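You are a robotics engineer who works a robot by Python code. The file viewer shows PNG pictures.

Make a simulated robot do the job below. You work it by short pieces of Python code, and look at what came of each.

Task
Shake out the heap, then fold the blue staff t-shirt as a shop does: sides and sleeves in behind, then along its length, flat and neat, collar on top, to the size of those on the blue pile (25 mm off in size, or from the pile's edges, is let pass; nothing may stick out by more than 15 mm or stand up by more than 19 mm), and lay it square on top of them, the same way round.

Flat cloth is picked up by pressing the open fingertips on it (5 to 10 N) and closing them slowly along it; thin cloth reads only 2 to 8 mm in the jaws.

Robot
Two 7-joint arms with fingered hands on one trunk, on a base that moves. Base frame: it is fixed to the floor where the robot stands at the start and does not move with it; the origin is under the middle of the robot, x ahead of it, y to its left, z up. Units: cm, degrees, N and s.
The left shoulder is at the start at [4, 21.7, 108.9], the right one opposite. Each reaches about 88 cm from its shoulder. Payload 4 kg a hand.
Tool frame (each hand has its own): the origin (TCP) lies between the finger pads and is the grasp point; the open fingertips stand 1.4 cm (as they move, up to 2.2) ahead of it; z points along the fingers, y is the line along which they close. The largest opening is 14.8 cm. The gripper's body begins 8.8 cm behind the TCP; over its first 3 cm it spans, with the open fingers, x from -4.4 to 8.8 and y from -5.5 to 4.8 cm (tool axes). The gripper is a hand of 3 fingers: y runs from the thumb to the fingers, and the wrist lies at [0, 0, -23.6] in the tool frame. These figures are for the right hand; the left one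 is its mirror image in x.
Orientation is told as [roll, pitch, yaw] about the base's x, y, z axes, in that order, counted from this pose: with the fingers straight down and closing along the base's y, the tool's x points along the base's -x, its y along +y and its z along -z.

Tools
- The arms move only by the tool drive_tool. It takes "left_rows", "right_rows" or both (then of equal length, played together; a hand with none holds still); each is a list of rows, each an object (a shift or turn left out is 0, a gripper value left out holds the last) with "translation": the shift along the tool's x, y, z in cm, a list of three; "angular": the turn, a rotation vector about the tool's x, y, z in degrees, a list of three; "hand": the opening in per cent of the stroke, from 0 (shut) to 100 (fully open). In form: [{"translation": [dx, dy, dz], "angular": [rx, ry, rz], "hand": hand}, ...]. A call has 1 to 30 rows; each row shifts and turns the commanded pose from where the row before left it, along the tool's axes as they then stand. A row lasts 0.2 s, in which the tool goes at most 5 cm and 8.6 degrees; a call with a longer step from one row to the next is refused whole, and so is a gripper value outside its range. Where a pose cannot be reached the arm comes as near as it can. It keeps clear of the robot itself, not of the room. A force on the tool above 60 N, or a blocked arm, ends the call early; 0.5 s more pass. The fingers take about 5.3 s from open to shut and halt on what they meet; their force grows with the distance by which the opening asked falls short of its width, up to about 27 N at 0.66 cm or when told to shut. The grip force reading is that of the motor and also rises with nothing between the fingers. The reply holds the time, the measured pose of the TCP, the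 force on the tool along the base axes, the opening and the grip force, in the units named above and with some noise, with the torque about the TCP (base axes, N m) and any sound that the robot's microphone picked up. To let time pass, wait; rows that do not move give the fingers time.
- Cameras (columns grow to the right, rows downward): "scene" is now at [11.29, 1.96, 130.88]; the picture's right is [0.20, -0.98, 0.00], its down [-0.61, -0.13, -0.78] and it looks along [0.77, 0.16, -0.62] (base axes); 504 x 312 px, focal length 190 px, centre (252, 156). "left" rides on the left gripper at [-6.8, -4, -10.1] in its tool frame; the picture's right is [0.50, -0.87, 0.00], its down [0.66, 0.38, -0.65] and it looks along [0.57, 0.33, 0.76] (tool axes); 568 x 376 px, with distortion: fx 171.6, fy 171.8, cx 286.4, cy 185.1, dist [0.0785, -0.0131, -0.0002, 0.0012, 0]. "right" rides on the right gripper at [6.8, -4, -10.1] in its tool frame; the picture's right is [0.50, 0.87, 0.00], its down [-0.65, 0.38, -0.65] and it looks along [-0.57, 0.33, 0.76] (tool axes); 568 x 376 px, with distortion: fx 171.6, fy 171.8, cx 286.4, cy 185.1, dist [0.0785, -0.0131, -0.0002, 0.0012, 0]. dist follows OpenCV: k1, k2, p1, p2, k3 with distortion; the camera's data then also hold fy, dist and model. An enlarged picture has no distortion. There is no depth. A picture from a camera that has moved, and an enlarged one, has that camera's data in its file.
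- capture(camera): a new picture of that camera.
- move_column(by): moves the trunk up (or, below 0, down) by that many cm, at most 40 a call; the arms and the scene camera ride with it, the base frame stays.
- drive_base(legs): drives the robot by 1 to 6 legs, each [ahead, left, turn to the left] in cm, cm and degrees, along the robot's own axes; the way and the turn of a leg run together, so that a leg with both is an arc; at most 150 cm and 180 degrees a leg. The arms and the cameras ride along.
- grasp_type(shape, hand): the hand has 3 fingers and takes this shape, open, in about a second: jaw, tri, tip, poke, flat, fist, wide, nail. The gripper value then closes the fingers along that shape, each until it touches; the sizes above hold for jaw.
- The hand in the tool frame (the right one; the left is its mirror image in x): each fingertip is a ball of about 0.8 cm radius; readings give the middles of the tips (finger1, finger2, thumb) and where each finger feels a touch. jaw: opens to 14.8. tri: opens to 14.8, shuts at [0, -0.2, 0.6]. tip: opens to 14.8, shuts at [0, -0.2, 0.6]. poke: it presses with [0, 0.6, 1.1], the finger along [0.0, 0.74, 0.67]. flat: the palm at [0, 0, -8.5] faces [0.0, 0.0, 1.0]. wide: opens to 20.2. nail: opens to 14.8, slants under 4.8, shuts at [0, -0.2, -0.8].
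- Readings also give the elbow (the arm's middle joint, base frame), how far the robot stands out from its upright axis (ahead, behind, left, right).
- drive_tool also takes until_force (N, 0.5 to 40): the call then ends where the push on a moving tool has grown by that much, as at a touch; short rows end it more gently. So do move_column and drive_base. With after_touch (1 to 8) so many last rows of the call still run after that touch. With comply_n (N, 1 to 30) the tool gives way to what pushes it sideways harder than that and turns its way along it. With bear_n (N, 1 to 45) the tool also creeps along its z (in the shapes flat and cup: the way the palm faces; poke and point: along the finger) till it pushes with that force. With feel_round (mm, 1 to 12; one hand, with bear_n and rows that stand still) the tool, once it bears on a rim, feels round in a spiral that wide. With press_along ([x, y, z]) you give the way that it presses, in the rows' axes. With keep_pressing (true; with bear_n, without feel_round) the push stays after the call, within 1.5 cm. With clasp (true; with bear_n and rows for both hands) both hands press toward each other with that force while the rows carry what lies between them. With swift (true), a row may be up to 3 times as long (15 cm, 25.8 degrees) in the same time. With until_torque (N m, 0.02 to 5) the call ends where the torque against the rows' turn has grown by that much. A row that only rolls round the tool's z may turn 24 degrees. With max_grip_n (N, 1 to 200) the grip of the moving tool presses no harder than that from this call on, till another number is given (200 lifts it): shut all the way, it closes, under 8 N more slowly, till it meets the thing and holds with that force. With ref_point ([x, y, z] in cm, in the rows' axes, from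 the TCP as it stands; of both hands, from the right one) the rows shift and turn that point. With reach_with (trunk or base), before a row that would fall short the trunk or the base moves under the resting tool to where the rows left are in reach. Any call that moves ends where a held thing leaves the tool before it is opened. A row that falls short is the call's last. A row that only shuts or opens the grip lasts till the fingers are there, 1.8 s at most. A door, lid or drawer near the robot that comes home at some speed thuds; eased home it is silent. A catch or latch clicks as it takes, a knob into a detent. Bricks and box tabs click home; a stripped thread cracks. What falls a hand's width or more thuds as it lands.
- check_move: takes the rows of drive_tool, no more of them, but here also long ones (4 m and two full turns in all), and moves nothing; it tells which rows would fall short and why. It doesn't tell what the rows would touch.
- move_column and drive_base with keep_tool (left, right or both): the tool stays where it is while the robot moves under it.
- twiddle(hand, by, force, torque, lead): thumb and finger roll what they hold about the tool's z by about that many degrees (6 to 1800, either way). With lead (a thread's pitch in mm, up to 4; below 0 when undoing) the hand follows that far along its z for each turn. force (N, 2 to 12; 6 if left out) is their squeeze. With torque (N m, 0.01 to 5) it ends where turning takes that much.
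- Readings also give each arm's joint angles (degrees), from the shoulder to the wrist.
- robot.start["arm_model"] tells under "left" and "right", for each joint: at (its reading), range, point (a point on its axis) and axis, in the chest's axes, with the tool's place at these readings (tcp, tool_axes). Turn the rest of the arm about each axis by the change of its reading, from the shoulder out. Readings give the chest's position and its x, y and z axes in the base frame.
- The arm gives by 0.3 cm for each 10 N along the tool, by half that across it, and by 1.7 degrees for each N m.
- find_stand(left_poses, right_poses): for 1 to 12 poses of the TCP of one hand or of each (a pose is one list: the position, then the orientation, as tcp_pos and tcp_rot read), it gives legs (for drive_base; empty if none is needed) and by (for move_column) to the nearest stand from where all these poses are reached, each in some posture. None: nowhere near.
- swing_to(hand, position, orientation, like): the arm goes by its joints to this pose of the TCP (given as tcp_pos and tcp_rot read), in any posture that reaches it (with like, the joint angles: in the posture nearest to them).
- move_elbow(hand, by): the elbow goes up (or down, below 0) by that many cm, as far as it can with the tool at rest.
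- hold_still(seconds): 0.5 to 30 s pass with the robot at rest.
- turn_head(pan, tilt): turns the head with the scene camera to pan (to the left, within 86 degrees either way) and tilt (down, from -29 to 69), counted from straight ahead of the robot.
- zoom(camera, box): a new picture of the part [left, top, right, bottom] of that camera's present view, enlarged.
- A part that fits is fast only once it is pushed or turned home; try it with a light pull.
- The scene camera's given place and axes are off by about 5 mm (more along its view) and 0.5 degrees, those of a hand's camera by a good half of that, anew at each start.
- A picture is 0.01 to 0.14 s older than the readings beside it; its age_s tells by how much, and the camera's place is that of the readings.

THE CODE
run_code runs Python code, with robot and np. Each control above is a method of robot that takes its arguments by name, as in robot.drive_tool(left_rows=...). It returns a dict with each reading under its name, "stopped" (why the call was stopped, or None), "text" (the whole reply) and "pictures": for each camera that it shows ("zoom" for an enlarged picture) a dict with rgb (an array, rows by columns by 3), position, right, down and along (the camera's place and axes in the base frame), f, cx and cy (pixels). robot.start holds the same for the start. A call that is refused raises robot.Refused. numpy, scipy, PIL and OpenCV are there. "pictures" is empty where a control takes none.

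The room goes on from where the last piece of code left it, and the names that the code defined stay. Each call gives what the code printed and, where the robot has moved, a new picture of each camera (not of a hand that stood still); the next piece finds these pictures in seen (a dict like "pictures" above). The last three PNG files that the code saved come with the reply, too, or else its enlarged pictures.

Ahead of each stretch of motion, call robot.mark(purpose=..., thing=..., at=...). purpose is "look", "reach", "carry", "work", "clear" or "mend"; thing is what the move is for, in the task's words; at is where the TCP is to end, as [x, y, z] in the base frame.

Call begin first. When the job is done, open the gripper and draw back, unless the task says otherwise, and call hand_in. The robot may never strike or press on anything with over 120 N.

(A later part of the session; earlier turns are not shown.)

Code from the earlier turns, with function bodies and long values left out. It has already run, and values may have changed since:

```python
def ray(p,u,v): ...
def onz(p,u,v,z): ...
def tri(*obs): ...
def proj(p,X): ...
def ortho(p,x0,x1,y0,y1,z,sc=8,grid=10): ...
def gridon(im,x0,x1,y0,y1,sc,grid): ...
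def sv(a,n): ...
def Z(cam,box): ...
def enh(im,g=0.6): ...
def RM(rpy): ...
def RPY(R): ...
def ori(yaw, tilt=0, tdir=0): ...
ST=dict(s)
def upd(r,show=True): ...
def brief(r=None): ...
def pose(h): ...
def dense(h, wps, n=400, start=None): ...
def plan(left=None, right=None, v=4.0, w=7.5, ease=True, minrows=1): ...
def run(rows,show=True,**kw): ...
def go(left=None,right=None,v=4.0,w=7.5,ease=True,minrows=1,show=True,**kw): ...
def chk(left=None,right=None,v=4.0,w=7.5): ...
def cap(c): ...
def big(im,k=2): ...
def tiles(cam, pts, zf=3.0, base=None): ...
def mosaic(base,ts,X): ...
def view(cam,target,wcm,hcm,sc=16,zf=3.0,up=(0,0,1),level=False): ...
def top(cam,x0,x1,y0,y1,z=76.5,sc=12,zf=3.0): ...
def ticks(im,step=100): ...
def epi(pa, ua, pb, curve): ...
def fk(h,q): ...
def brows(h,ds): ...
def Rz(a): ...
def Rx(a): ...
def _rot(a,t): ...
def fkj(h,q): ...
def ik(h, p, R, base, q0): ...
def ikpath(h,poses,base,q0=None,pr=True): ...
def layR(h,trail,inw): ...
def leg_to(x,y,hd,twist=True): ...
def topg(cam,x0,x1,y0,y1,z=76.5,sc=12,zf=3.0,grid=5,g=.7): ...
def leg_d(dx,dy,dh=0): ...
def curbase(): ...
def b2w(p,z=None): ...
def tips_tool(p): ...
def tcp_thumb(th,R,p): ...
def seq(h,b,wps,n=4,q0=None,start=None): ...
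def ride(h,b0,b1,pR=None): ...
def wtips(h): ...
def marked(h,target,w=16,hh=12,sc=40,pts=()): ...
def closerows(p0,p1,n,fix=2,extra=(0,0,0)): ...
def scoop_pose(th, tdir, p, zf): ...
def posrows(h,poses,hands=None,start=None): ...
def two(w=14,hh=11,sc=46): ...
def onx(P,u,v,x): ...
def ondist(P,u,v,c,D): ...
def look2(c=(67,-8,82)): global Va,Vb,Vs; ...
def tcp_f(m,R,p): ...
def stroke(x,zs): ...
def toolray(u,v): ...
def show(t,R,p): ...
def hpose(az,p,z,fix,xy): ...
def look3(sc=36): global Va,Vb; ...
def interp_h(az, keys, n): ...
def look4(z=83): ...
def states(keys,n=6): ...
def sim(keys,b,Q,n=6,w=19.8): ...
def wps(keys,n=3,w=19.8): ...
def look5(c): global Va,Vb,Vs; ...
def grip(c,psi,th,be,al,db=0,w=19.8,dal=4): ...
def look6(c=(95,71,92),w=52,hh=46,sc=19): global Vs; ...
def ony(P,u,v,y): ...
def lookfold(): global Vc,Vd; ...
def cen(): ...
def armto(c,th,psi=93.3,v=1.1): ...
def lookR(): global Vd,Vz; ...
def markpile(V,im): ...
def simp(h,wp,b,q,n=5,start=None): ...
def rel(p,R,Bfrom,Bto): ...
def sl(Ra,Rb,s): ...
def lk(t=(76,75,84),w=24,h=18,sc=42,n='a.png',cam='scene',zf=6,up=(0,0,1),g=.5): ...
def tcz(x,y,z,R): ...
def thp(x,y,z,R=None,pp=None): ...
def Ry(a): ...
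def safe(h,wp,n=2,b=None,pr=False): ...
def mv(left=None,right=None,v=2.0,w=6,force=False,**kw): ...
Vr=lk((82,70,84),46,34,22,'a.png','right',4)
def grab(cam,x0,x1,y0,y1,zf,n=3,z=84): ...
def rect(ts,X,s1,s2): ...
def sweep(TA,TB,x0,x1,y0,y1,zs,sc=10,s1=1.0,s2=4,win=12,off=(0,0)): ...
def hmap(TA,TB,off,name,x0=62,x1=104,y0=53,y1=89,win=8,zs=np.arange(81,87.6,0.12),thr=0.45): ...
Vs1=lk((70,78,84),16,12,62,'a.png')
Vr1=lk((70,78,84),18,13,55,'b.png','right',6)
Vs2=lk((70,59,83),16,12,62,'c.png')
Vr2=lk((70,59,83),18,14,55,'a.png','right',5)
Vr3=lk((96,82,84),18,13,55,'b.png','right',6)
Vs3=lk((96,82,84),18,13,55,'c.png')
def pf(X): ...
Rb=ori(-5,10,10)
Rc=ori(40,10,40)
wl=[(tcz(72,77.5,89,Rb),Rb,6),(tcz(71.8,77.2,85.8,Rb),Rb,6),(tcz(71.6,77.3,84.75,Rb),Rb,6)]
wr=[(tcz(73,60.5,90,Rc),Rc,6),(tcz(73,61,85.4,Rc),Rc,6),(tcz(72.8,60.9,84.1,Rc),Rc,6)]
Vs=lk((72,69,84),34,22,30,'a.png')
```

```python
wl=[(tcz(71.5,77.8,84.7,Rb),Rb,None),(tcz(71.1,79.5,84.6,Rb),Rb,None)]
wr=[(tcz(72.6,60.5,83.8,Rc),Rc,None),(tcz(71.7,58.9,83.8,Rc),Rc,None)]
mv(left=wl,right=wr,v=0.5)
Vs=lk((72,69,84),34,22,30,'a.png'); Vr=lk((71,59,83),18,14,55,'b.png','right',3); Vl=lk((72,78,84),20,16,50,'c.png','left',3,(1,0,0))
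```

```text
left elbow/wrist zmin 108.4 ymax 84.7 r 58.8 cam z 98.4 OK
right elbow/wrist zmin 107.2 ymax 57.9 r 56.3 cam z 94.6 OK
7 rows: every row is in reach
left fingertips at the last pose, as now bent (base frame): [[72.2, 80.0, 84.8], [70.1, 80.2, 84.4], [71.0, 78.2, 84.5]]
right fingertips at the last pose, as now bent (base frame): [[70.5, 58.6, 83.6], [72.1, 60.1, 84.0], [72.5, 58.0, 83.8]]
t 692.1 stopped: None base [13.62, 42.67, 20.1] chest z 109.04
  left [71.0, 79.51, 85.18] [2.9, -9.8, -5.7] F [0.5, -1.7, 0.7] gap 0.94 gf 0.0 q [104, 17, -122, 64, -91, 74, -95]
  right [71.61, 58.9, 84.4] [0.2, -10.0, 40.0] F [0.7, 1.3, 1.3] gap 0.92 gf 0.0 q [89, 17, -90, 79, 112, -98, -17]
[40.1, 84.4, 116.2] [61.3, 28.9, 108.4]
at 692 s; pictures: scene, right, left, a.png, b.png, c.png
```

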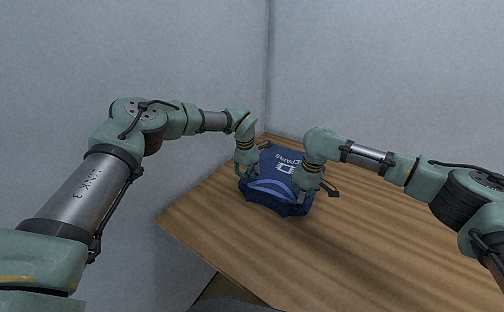

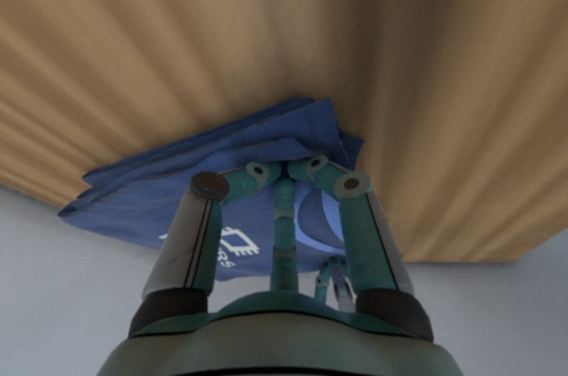

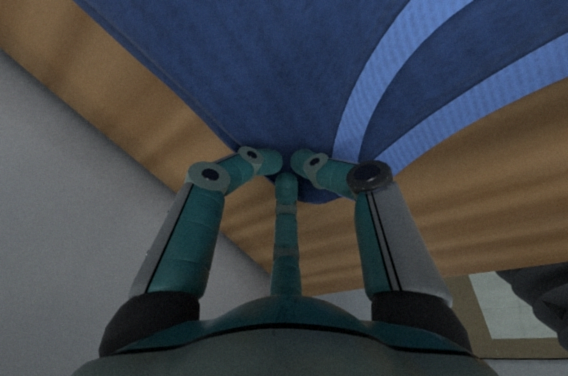

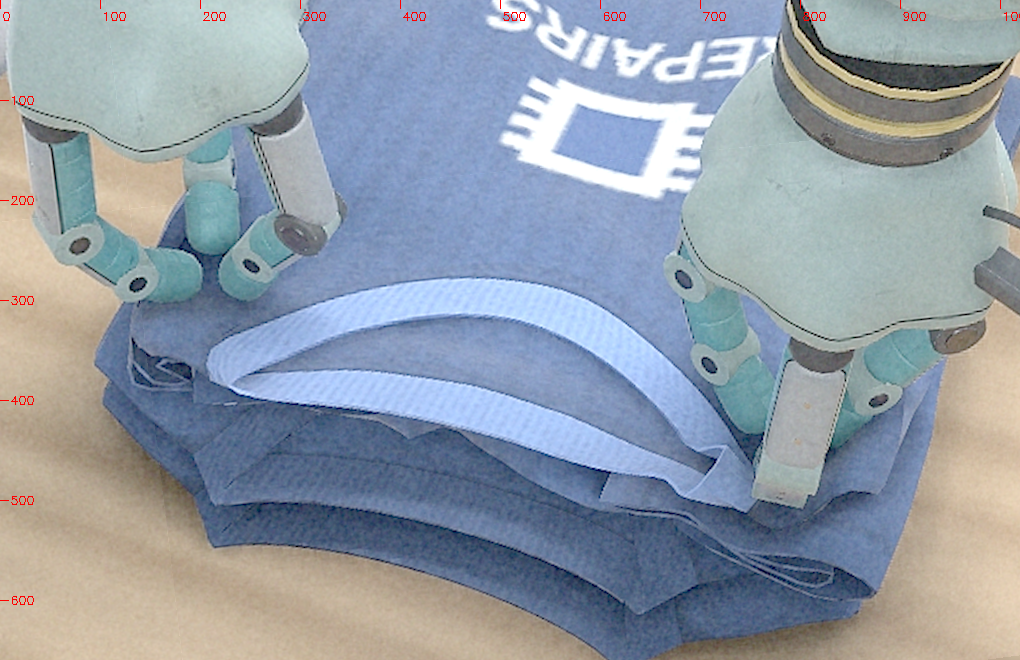

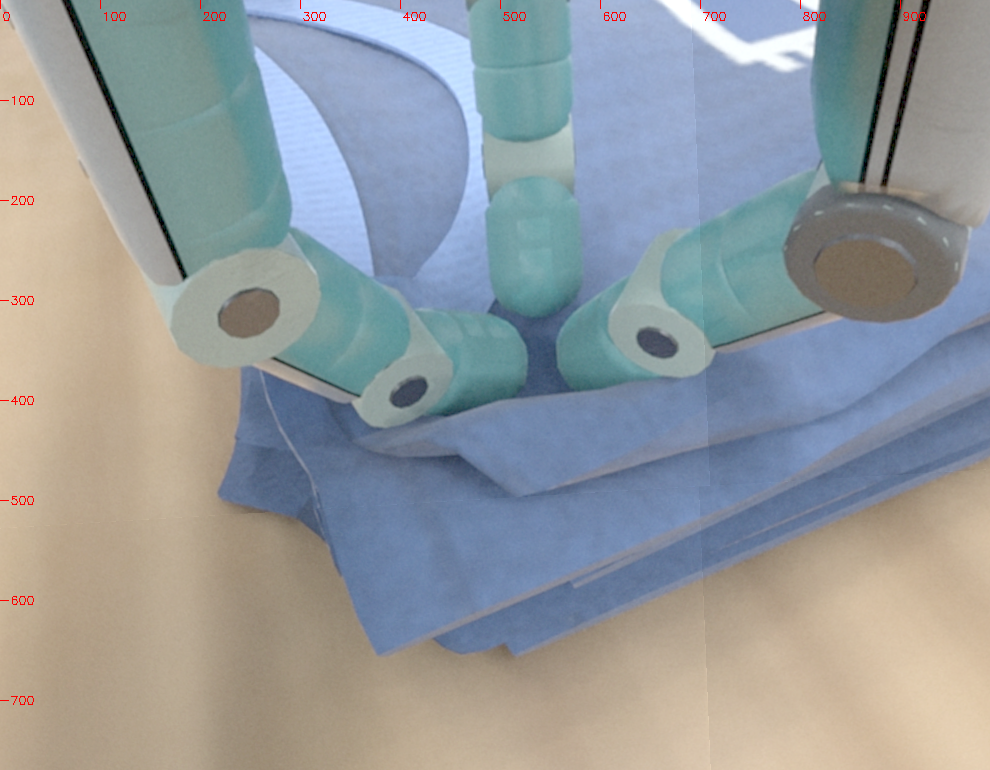

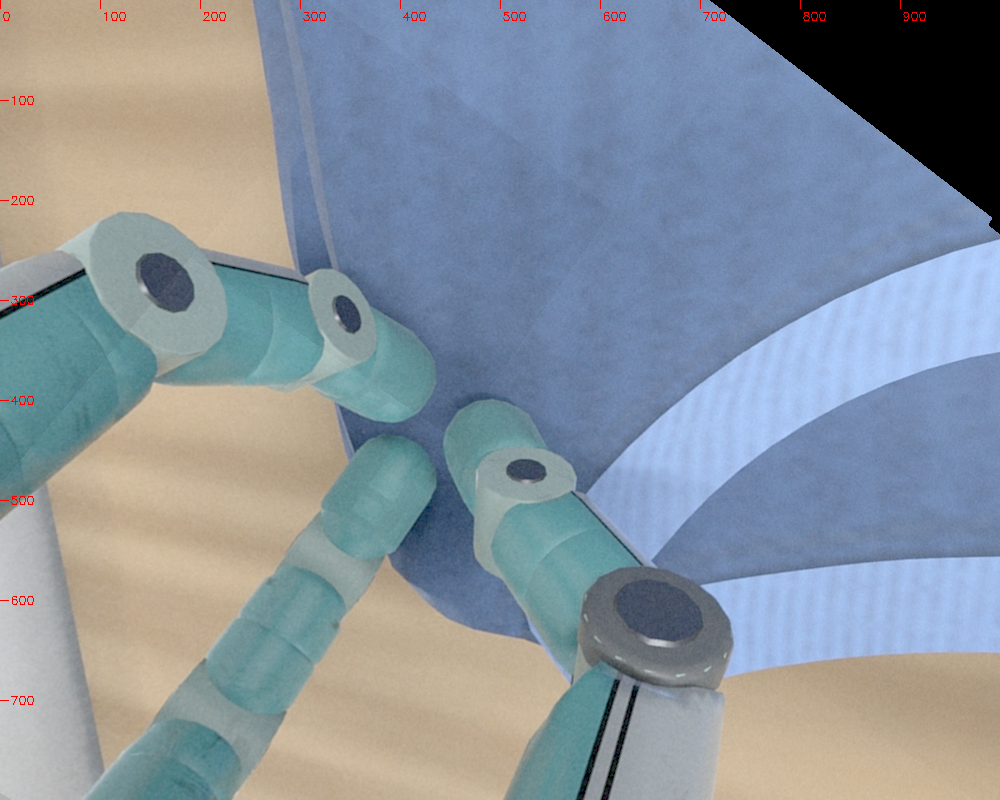

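```python
wr=[(tcz(71.3,58.6,84.2,Rc),Rc,None),(tcz(69.8,57.4,84.25,Rc),Rc,None),(tcz(68.6,56.6,84.6,Rc),Rc,None)]
mv(right=wr,v=0.5,show=False)
robot.mark(purpose='clear',thing='blue staff t-shirt',at=[72,55,97])
pl,_=pose('left'); pr,_=pose('right')
mv(left=[(pl+[0,0,3],None,None),((74,82,95),ori(-5,22,8),40)],right=[(pr+[0,0,3],None,None),((72,55,97),ori(50,10,40),70)],v=2,w=6)
Vs=lk((74,69,84),36,24,28,'a.png'); Vr=lk((72,62,83),22,18,45,'b.png','right',4); Vl=lk((76,76,84),28,24,36,'c.png','left',3,(1,0,0))
```

```text
right elbow/wrist zmin 107.8 ymax 56.1 r 54.2 cam z 94.8 OK
10 rows: every row is in reach
right fingertips at the last pose, as now bent (base frame): [[67.4, 56.3, 84.4], [69.0, 57.7, 84.7], [69.4, 55.6, 84.6]]
[40.1, 84.4, 116.2] [61.5, 26.0, 109.5]
left elbow/wrist zmin 109.9 ymax 86.3 r 58.8 cam z 99.8 OK
right elbow/wrist zmin 109.9 ymax 53.9 r 53.7 cam z 96.9 OK
8 rows: every row is in reach
left fingertips at the last pose, as now bent (base frame): [[75.2, 82.5, 94.9], [73.2, 82.7, 94.1], [74.1, 80.8, 94.3]]
right fingertips at the last pose, as now bent (base frame): [[70.9, 54.7, 96.2], [72.3, 56.3, 96.6], [73.0, 54.3, 96.4]]
t 697.1 stopped: None base [13.62, 42.67, 20.1] chest z 109.04
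  left [73.97, 82.0, 95.04] [5.2, -21.2, -6.0] F [0.2, -0.8, 0.2] gap 5.96 gf 0.1 q [112, 21, -119, 65, -93, 71, -94]
  right [71.96, 54.99, 96.98] [-1.7, -9.7, 50.0] F [-0.8, 0.1, -0.8] gap 10.08 gf 0.1 q [102, 22, -88, 82, 129, -110, -24]
[37.5, 86.0, 120.7] [60.8, 25.6, 116.3]
at 697 s; pictures: scene, right, left, a.png, b.png, c.png
```

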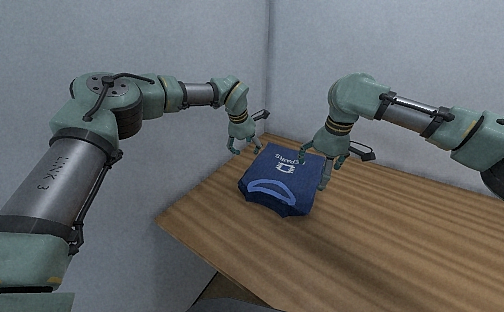

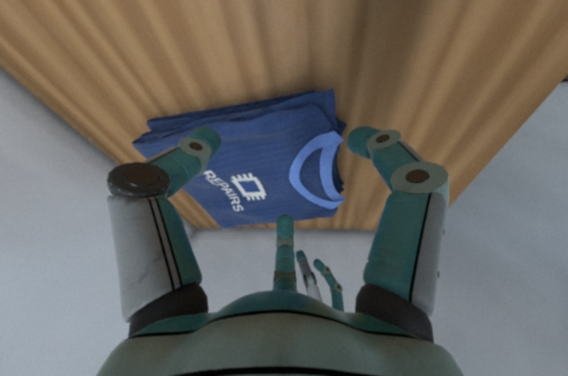

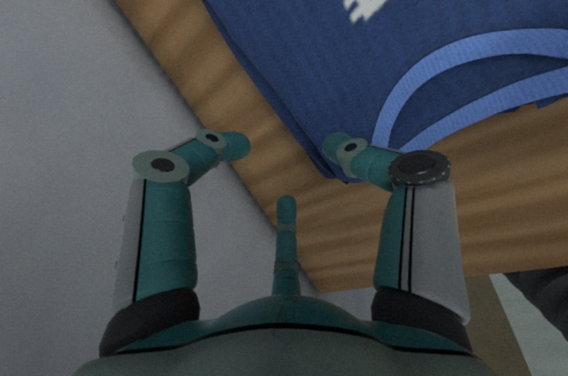

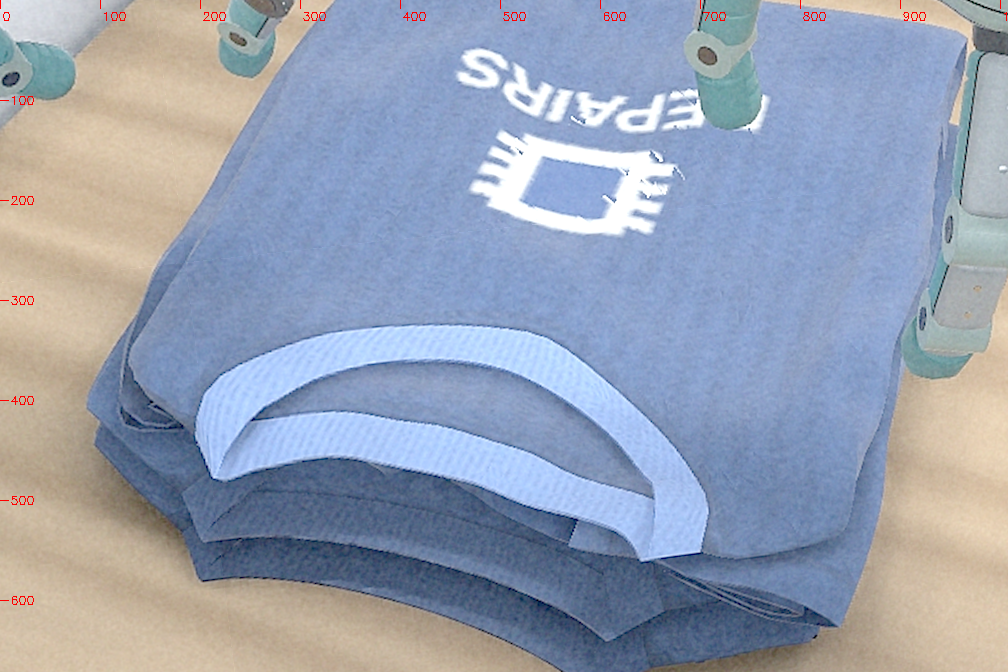

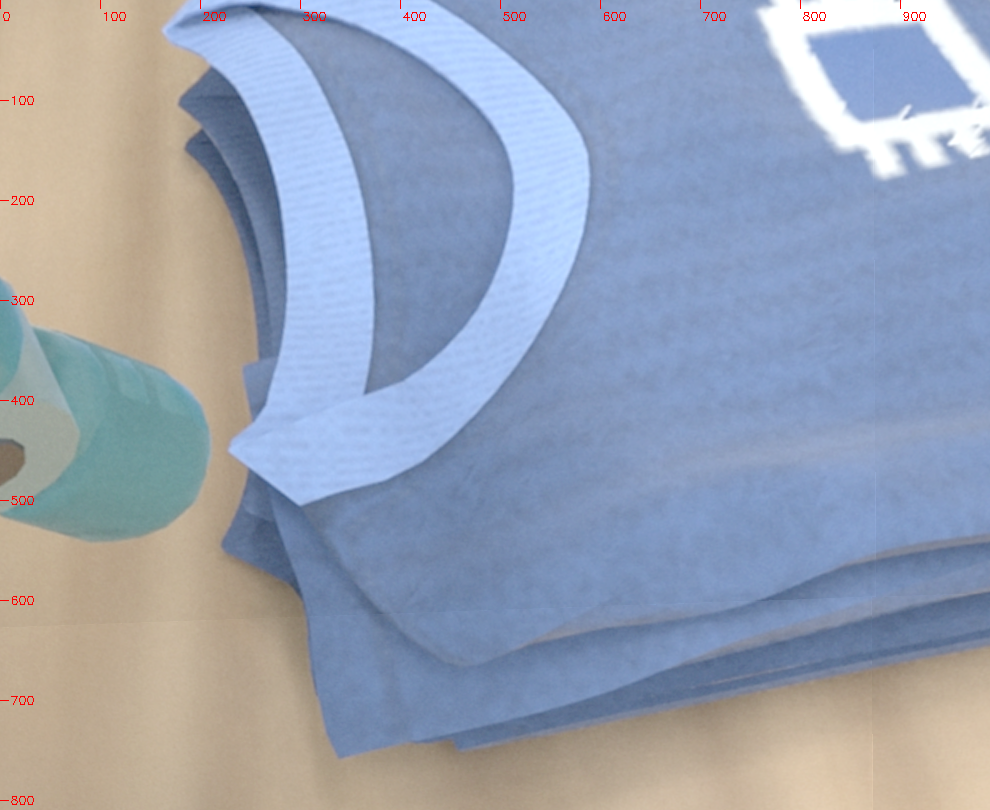

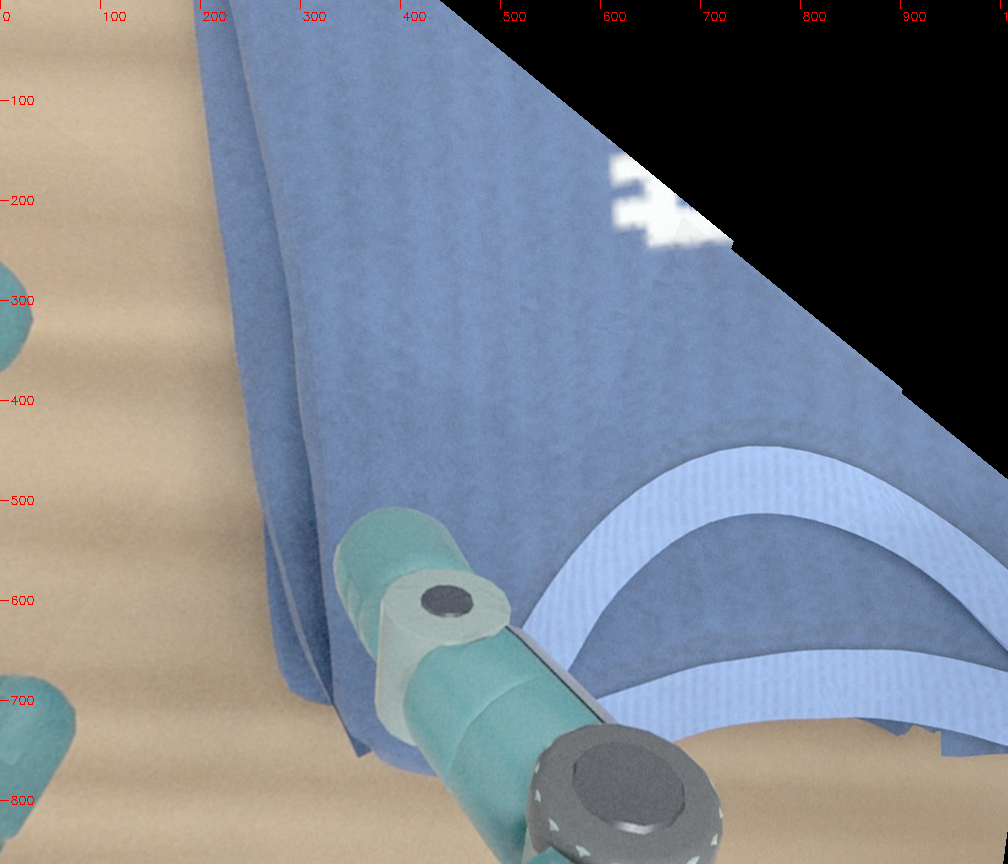

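```python
for k,o in {'tipL':((Vs,218,480),(Vr,163,30)),'tipR':((Vs,645,560),(Vr,229,449)),'neckR':((Vs,702,553),(Vr,302,505)),
 'shR':((Vs,843,530),(Vr,465,665)),'hemR':((Vs,836,627),(Vr,338,757)),'pileTipR':((Vs,610,639),(Vr,246,510)),'hemL':((Vs,121,408),(Vl,359,756)),'flapR':((Vs,570,546),(Vr,243,367),(Vl,941,755))}.items():
    X,e=tri(*o); print(k,np.round(X,1),e,'pile frame',pf(X))
TS=grab('scene',62,104,53,89,6,n=4); TR=grab('right',62,104,53,89,4,n=2); TL=grab('left',62,96,56,89,4,n=2)
def bestoff(TA,TB,box,cands):
    sc_=[float(sweep(TA,TB,*box,np.arange(82,86.5,0.2),off=o).max(0).mean()) for o in cands]; print(np.round(sc_,2)); return cands[int(np.argmax(sc_))]
o1=bestoff(TS,TR,(70,88,62,80),[(0,y) for y in np.arange(-0.2,1.21,0.2)]); o2=bestoff(TS,TL,(70,84,70,81),[(0,y) for y in np.arange(-1.2,1.21,0.2)]); print(o1,o2)
H1,Q1=hmap(TS,TR,o1,'a.png'); H2,Q2=hmap(TS,TL,o2,'b.png')
Vr1=lk((72,78,84),22,14,45,'c.png','right',6)
```

```text
tipL [64.9 75.9 83. ] [0.26, 0.26] pile frame [-17.7   6.7  83. ]
tipR [66.2 61.1 83.7] [0.21, 0.21] pile frame [-17.5  -8.1  83.7]
neckR [67.5 59.6 83.3] [0.27, 0.27] pile frame [-16.2  -9.6  83.3]
shR [70.3 55.7 83.2] [0.25, 0.25] pile frame [-13.7 -13.8  83.2]
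hemR [67.6 55.  81.5] [0.2, 0.2] pile frame [-16.4 -14.3  81.5]
pileTipR [65.9 62.1 79.6] [0.21, 0.21] pile frame [-17.6  -7.1  79.6]
hemL [66.5 80.3 83. ] [0.14, 0.14] pile frame [-15.8  11.   83. ]
flapR [66.4 63.4 83.4] [0.36, 0.28, 0.29] pile frame [-17.   -5.8  83.4]
[0.43 0.44 0.45 0.47 0.53 0.64 0.64 0.57]
[0.42 0.45 0.5  0.51 0.44 0.42 0.43 0.42 0.43 0.41 0.4  0.38 0.41]
(0, np.float64(0.8)) (0, np.float64(-0.6000000000000001))
at 697 s; pictures: a.png, b.png, c.png
```

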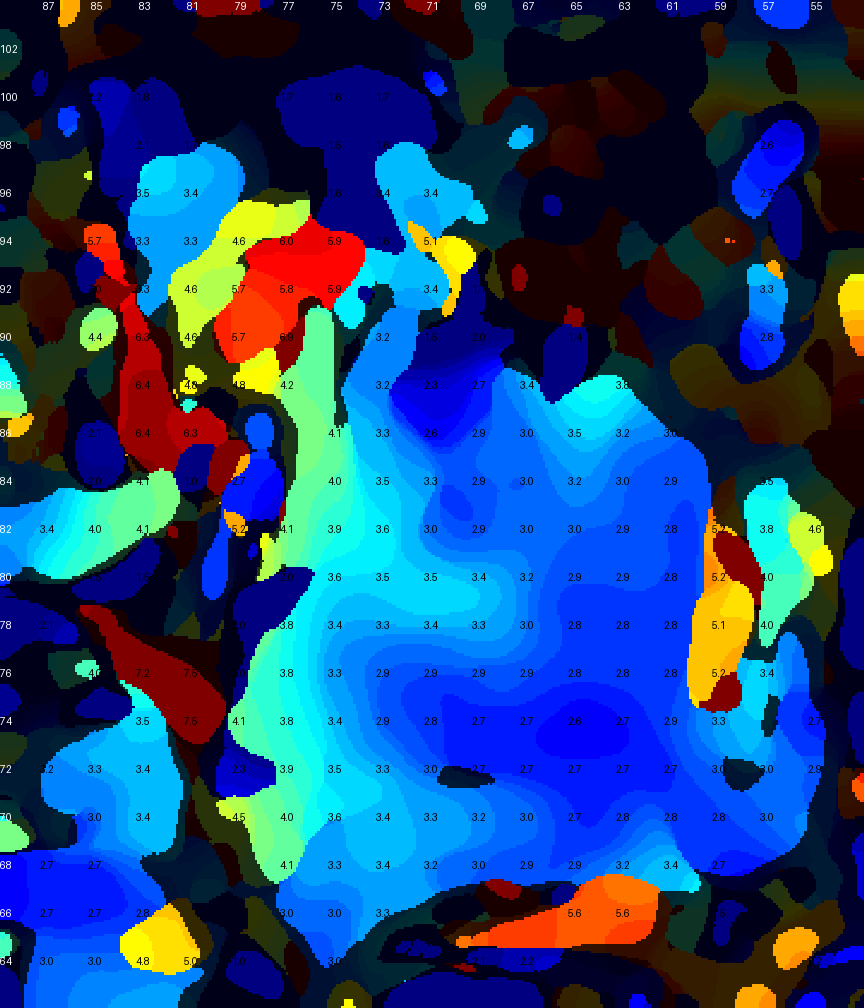

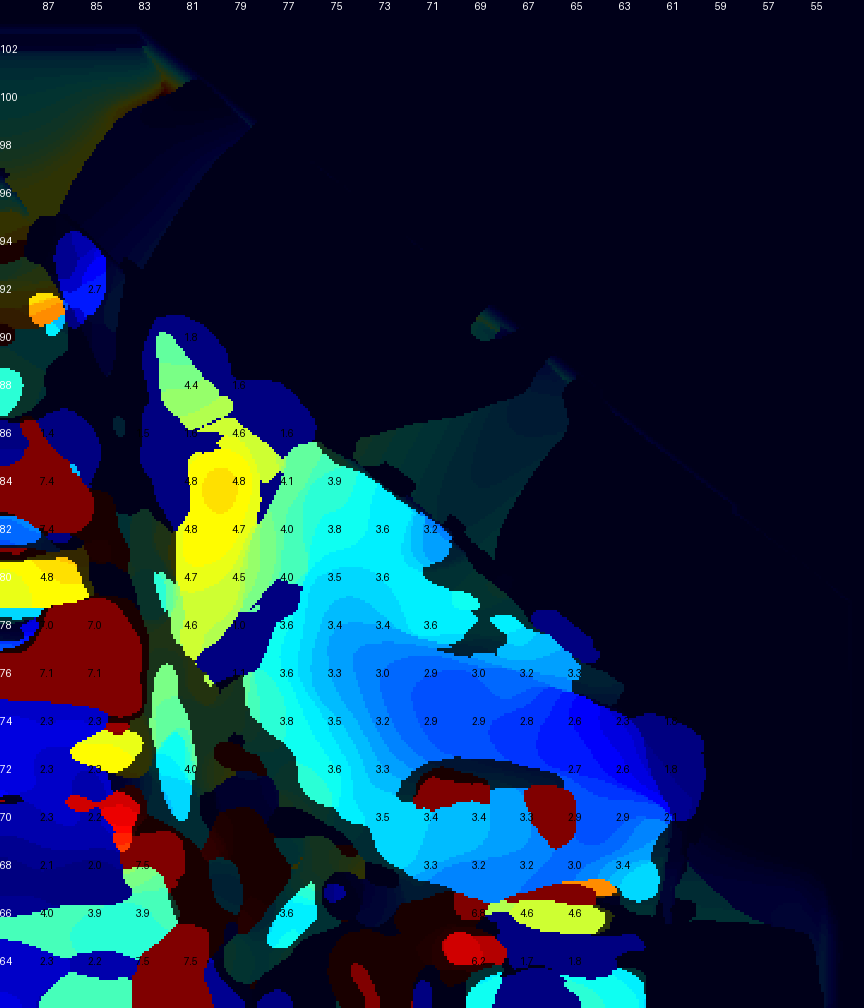

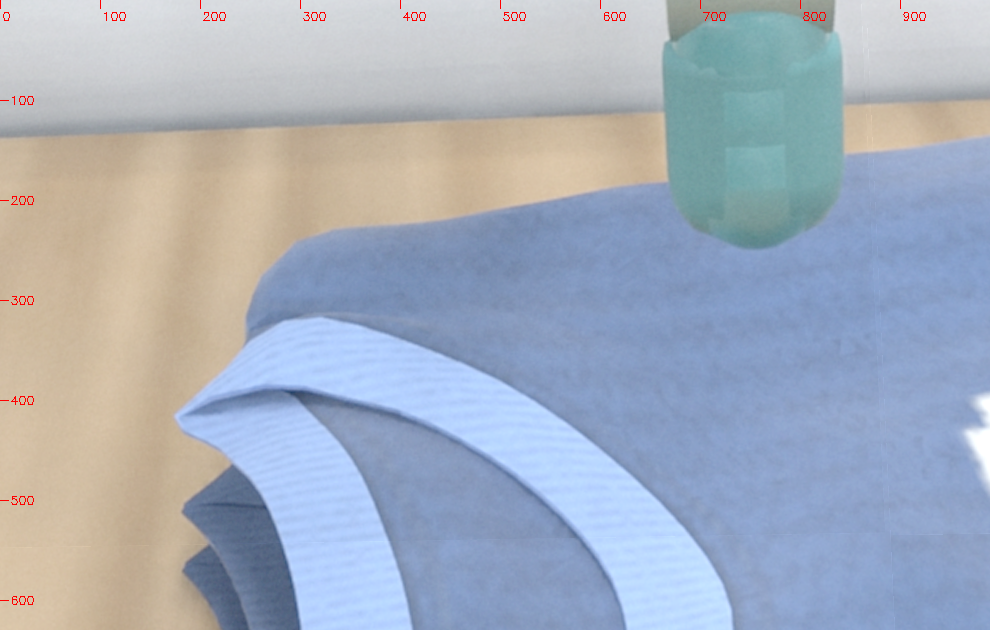

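```python
B2=(16.3,44,4,109)
B0=curbase()
st=rel(*pose('left'),B0,B2); print(st[0])
Rt=ori(140,38,8)
wp=[((86,72,95),ori(50,26,5)),((88,80,93),ori(110,33,8)),((92,82.5,90),Rt),((95,82.5,85.5),ori(140,42,8))]
_=simp('left',wp,B2,np.array(ST['left_joint angles']),n=2,start=st)
print([np.round(np.array(p_)+R@[-9.5,-5.5,-12],1) for p_,R in wp])
```

```text
[85.19 65.05 95.  ]
l [86.0, 69.0, 95.0] e0.0 r58 c13 [109, 25, -117, 65, -98, 71, -60] elb [51.0, 81.0, 119.0] wr [76.0, 69.0, 116.0]
l [86.0, 72.0, 95.0] e0.0 r58 c14 [108, 27, -115, 65, -104, 73, -26] elb [50.0, 82.0, 119.0] wr [76.0, 71.0, 116.0]
l [87.0, 76.0, 94.0] e0.0 r58 c15 [105, 32, -111, 65, -110, 69, 3] elb [49.0, 85.0, 117.0] wr [75.0, 75.0, 114.0]
l [88.0, 80.0, 93.0] e0.0 r58 c16 [101, 35, -107, 64, -115, 67, 31] elb [49.0, 86.0, 115.0] wr [75.0, 78.0, 113.0]
l [90.0, 81.0, 92.0] e0.0 r59 c16 [97, 34, -103, 58, -116, 64, 44] elb [49.0, 86.0, 112.0] wr [76.0, 79.0, 111.0]
l [92.0, 82.0, 90.0] e0.0 r61 c15 [93, 32, -100, 52, -117, 60, 56] elb [50.0, 85.0, 110.0] wr [78.0, 80.0, 109.0]
l [94.0, 82.0, 88.0] e0.0 r62 c15 [90, 30, -99, 47, -116, 55, 56] elb [51.0, 83.0, 109.0] wr [78.0, 80.0, 106.0]
l [95.0, 82.0, 86.0] e0.0 r63 c13 [86, 26, -97, 40, -115, 49, 55] elb [52.0, 82.0, 107.0] wr [79.0, 80.0, 103.0]
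[array([ 90. ,  75.2, 110.4]), array([ 82.9,  89.8, 104.9]), array([81.4, 91.9, 98.1]), array([83.9, 91.8, 92.9])]
at 697 s; pictures: none, as the robot has not moved
```

```python
robot.mark(purpose='reach',thing='blue staff t-shirt (left side and far corner)',at=[90,82.5,91])
r=robot.drive_base(legs=[leg_to(16.0,44,4)]); upd(r); print(r['stopped'],ST['left_elbow'],ST['right_elbow'])
mv(left=[((86,72,95),ori(50,26,5),None),((87,80,93.5),ori(110,32,8),None),((88,82.5,92),ori(140,36,8),40)],v=3,w=8)
Vl=lk((90,83,83),30,16,34,'a.png','left',3); Vl2=lk((78,82,83),24,16,42,'b.png','left',3)
```

```text
t 698.8 stopped: None base [15.73, 44.16, 4.1] chest z 109.04
  left [84.73, 65.42, 95.0] [5.2, -21.2, -21.8] F [0.8, -0.6, 0.3] gap 5.96 gf 0.1 q [112, 21, -119, 65, -93, 71, -94]
  right [75.43, 40.0, 96.95] [-1.7, -9.7, 34.2] F [-1.2, -0.5, -0.6] gap 10.08 gf 0.0 q [102, 22, -88, 82, 128, -110, -24]
None [50.7, 79.2, 120.6] [56.7, 14.8, 116.3]
left elbow/wrist zmin 111.1 ymax 87.9 r 58.2 cam z 100.4 OK
22 rows: every row is in reach
left fingertips at the last pose, as now bent (base frame): [[85.2, 83.4, 89.4], [89.4, 79.0, 92.0], [90.2, 85.4, 93.2]]
t 703.8 stopped: None base [15.74, 44.16, 4.1] chest z 108.97
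  left [87.97, 82.62, 91.98] [-28.5, 23.1, 133.9] F [0.2, -1.2, 1.3] gap 5.96 gf 0.1 q [104, 37, -115, 67, -111, 58, 66]
  right [75.38, 40.09, 96.99] [-1.8, -9.7, 34.2] F [-0.5, -0.5, -0.8] gap 10.08 gf 0.0 q [102, 22, -88, 82, 129, -110, -24]
[47.0, 88.2, 115.5] [56.7, 14.8, 116.3]
at 704 s; pictures: scene, right, left, a.png, b.png
```

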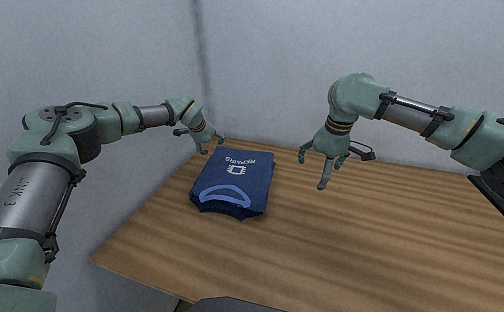

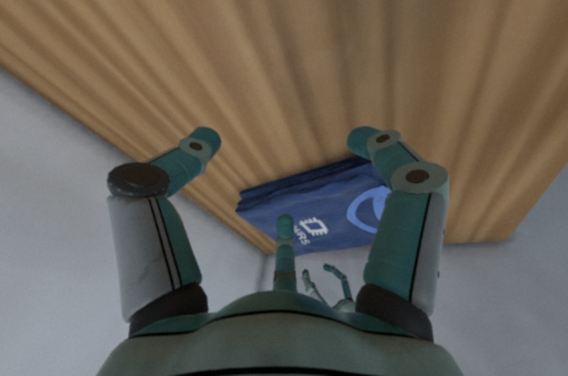

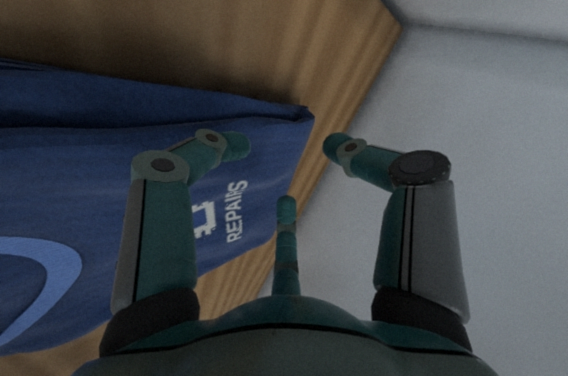

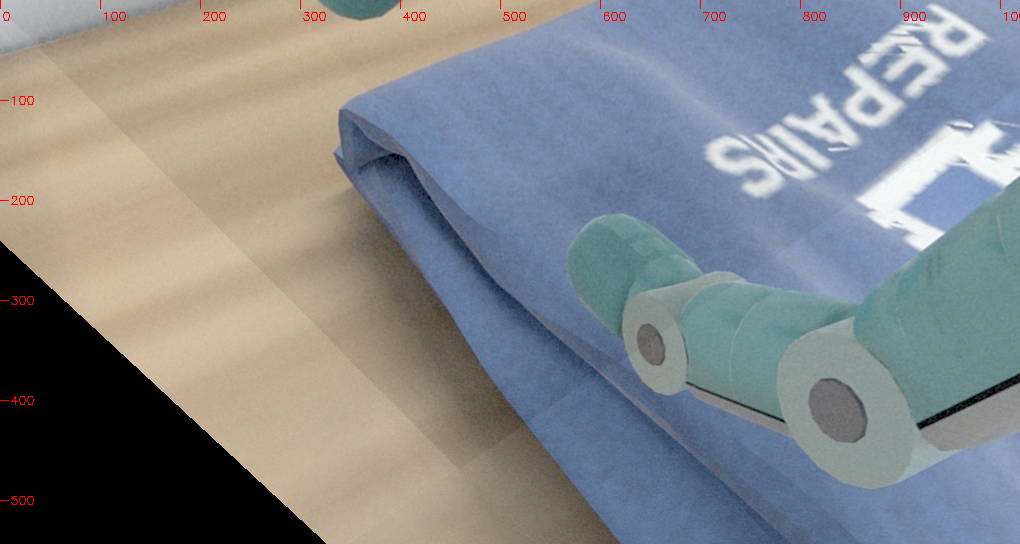

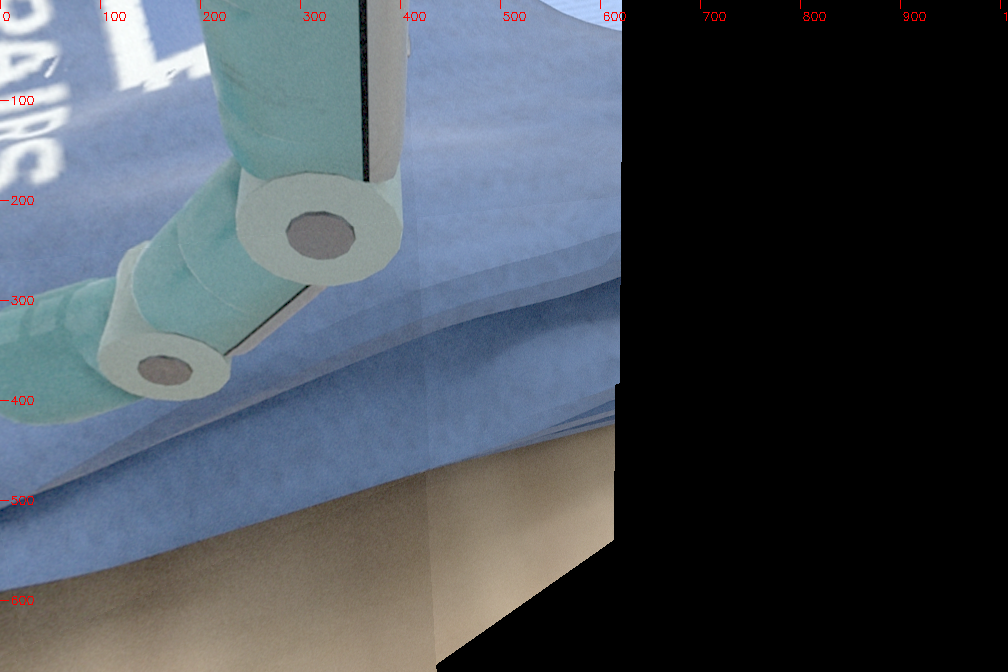

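```python
print(Vl['position'])
Vc=lk((96,84,83),12,9,82,'a.png','left',6); Vs3=lk((96,82,84),18,13,55,'b.png'); Vr3=lk((95,80,84),26,14,38,'c.png','right',6)
for z in (81.2,82,83):
    print(z,[pf(onz(Vl,u,v,z)).tolist() for u,v in ((335,150),(420,272),(480,365),(620,543))],[pf(onz(Vl2,u,v,z)).tolist() for u,v in ((0,591),(300,505),(500,447),(612,425))])
for p_ in ((99.9,85.2,81.2),(99.9,85.2,80.4),(95,85,81),(90,84.9,81),(85,84.7,81)): print(p_,np.round(proj(Vc,p_)),np.round(proj(Vl,p_)))
```

```text
[79.74 89.3  99.21]
81.2 [[17.4, 13.3, 81.2], [10.7, 13.7, 81.2], [6.7, 14.0, 81.2], [0.4, 14.0, 81.2]] [[8.5, 13.8, 81.2], [1.6, 13.9, 81.2], [-3.4, 14.0, 81.2], [-6.3, 14.3, 81.2]]
82 [[16.6, 13.6, 82.0], [10.1, 13.9, 82.0], [6.3, 14.3, 82.0], [0.3, 14.2, 82.0]] [[8.0, 14.0, 82.0], [1.4, 14.1, 82.0], [-3.4, 14.2, 82.0], [-6.1, 14.5, 82.0]]
83 [[15.5, 13.9, 83.0], [9.4, 14.2, 83.0], [5.8, 14.5, 83.0], [0.2, 14.5, 83.0]] [[7.4, 14.3, 83.0], [1.2, 14.4, 83.0], [-3.3, 14.5, 83.0], [-5.8, 14.8, 83.0]]
(99.9, 85.2, 81.2) [325. 299.] [324. 146.]
(99.9, 85.2, 80.4) [329. 341.] [328. 161.]
(95, 85, 81) [440. 555.] [385. 232.]
(90, 84.9, 81) [586. 891.] [458. 336.]
(85, 84.7, 81) [ 800. 1358.] [553. 467.]
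at 704 s; pictures: a.png, b.png, c.png
```

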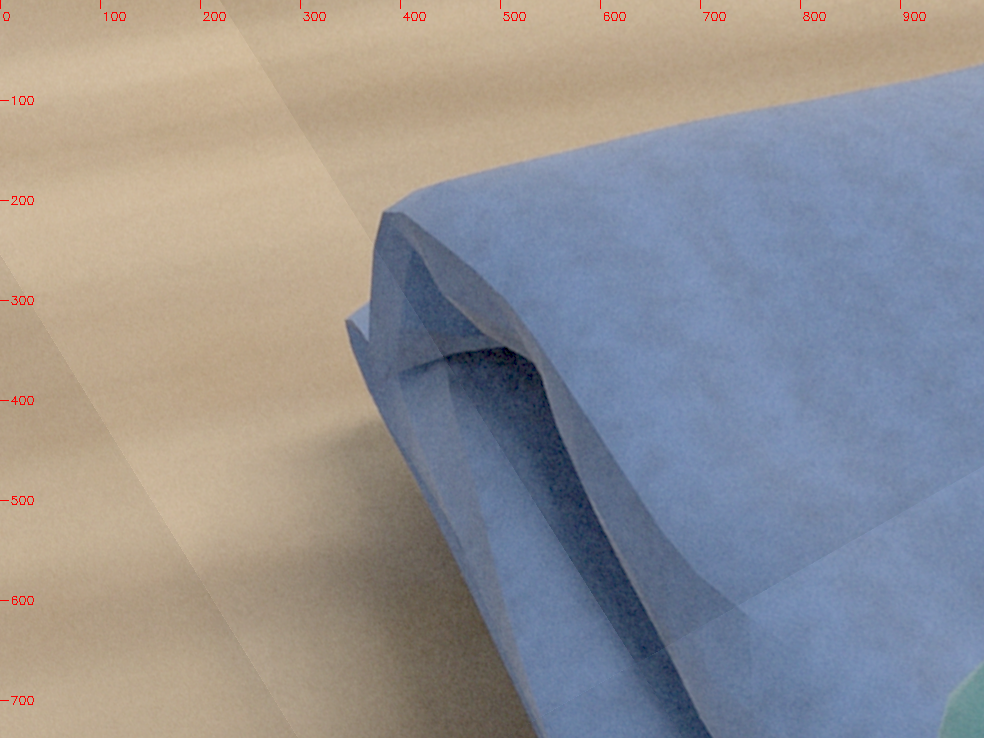

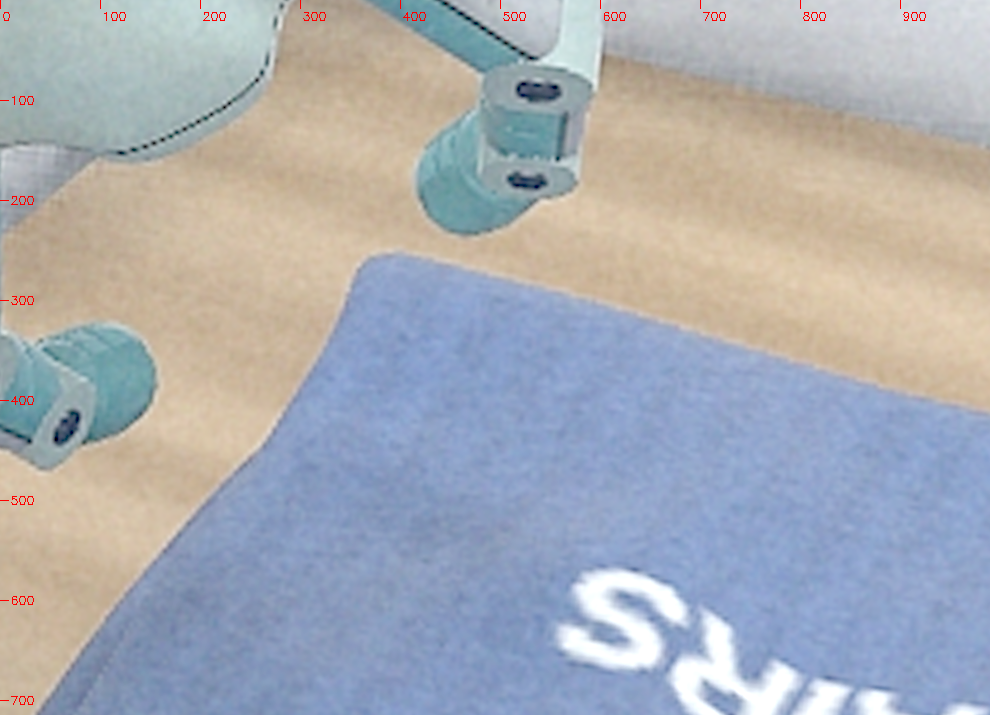

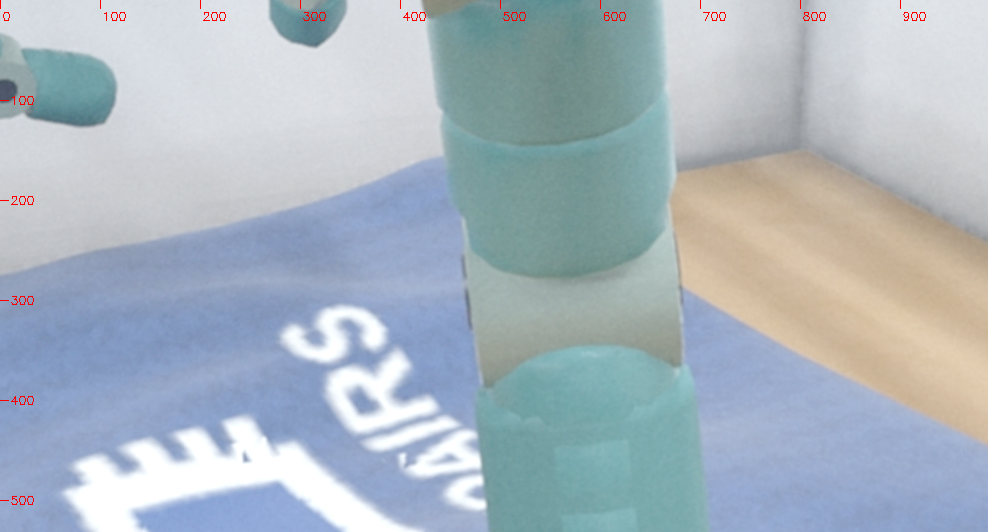

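```python
Rt=ori(140,43,8)
robot.mark(purpose='work',thing='blue staff t-shirt (pat far-left corner)',at=[95,83,83.8])
wl=[(tcz(93.8,82.8,88.3,Rt),Rt,8),(tcz(94.9,82.8,86.3,Rt),Rt,8)]
mv(left=wl,v=1.0,w=4,minrows=11)
f0=np.array(ST['left_force'])
r=go(left=[(tcz(95.5,82.9,83.0,Rt),Rt,None)],v=0.3,ease=False,until_force=5)
print(np.round(wtips('left'),1),np.array(ST['left_force'])-f0)
Vc=lk((96,84,83),14,10,70,'a.png','left',4); Vs3b=lk((96,82,84),18,13,55,'b.png')
```

```text
left elbow/wrist zmin 104.0 ymax 86.0 r 62.3 cam z 94.0 OK
11 rows: every row is in reach
left fingertips at the last pose, as now bent (base frame): [[92.1, 83.5, 83.9], [96.0, 79.1, 86.9], [96.5, 85.5, 88.2]]
t 707.1 stopped: None base [15.74, 44.16, 4.1] chest z 108.97
  left [94.44, 82.71, 86.75] [-34.4, 27.1, 131.5] F [0.4, -0.5, 0.9] gap 1.3 gf 0.1 q [93, 28, -110, 47, -110, 45, 63]
  right [75.38, 40.07, 96.99] [-1.8, -9.7, 34.2] F [-0.5, -0.4, -0.8] gap 10.08 gf 0.2 q [102, 22, -88, 82, 129, -110, -24]
[50.7, 83.5, 109.6] [56.7, 14.8, 116.3]
t 710.1 stopped: stopped in row 11 (left hand): the force on the tool changed by as much as was asked; the commanded pose now lies on the row's line, as far along as the tool got base [15.74, 44.16, 4.1] chest z 108.97
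  left [94.93, 82.7, 84.77] [-34.7, 27.2, 131.4] F [-0.5, -0.6, 5.0] gap 1.28 gf 0.1 q [90, 27, -109, 43, -109, 43, 62]
  right [75.39, 40.07, 96.97] [-1.7, -9.7, 34.2] F [-0.4, -0.7, -0.4] gap 10.08 gf 0.0 q [102, 22, -88, 81, 129, -110, -24]
[[94.3 83.1 83.6]
 [95.7 81.4 84.5]
 [96.  83.8 85. ]] [-0.9 -0.1  4.1]
at 710 s; pictures: scene, left, a.png, b.png
```

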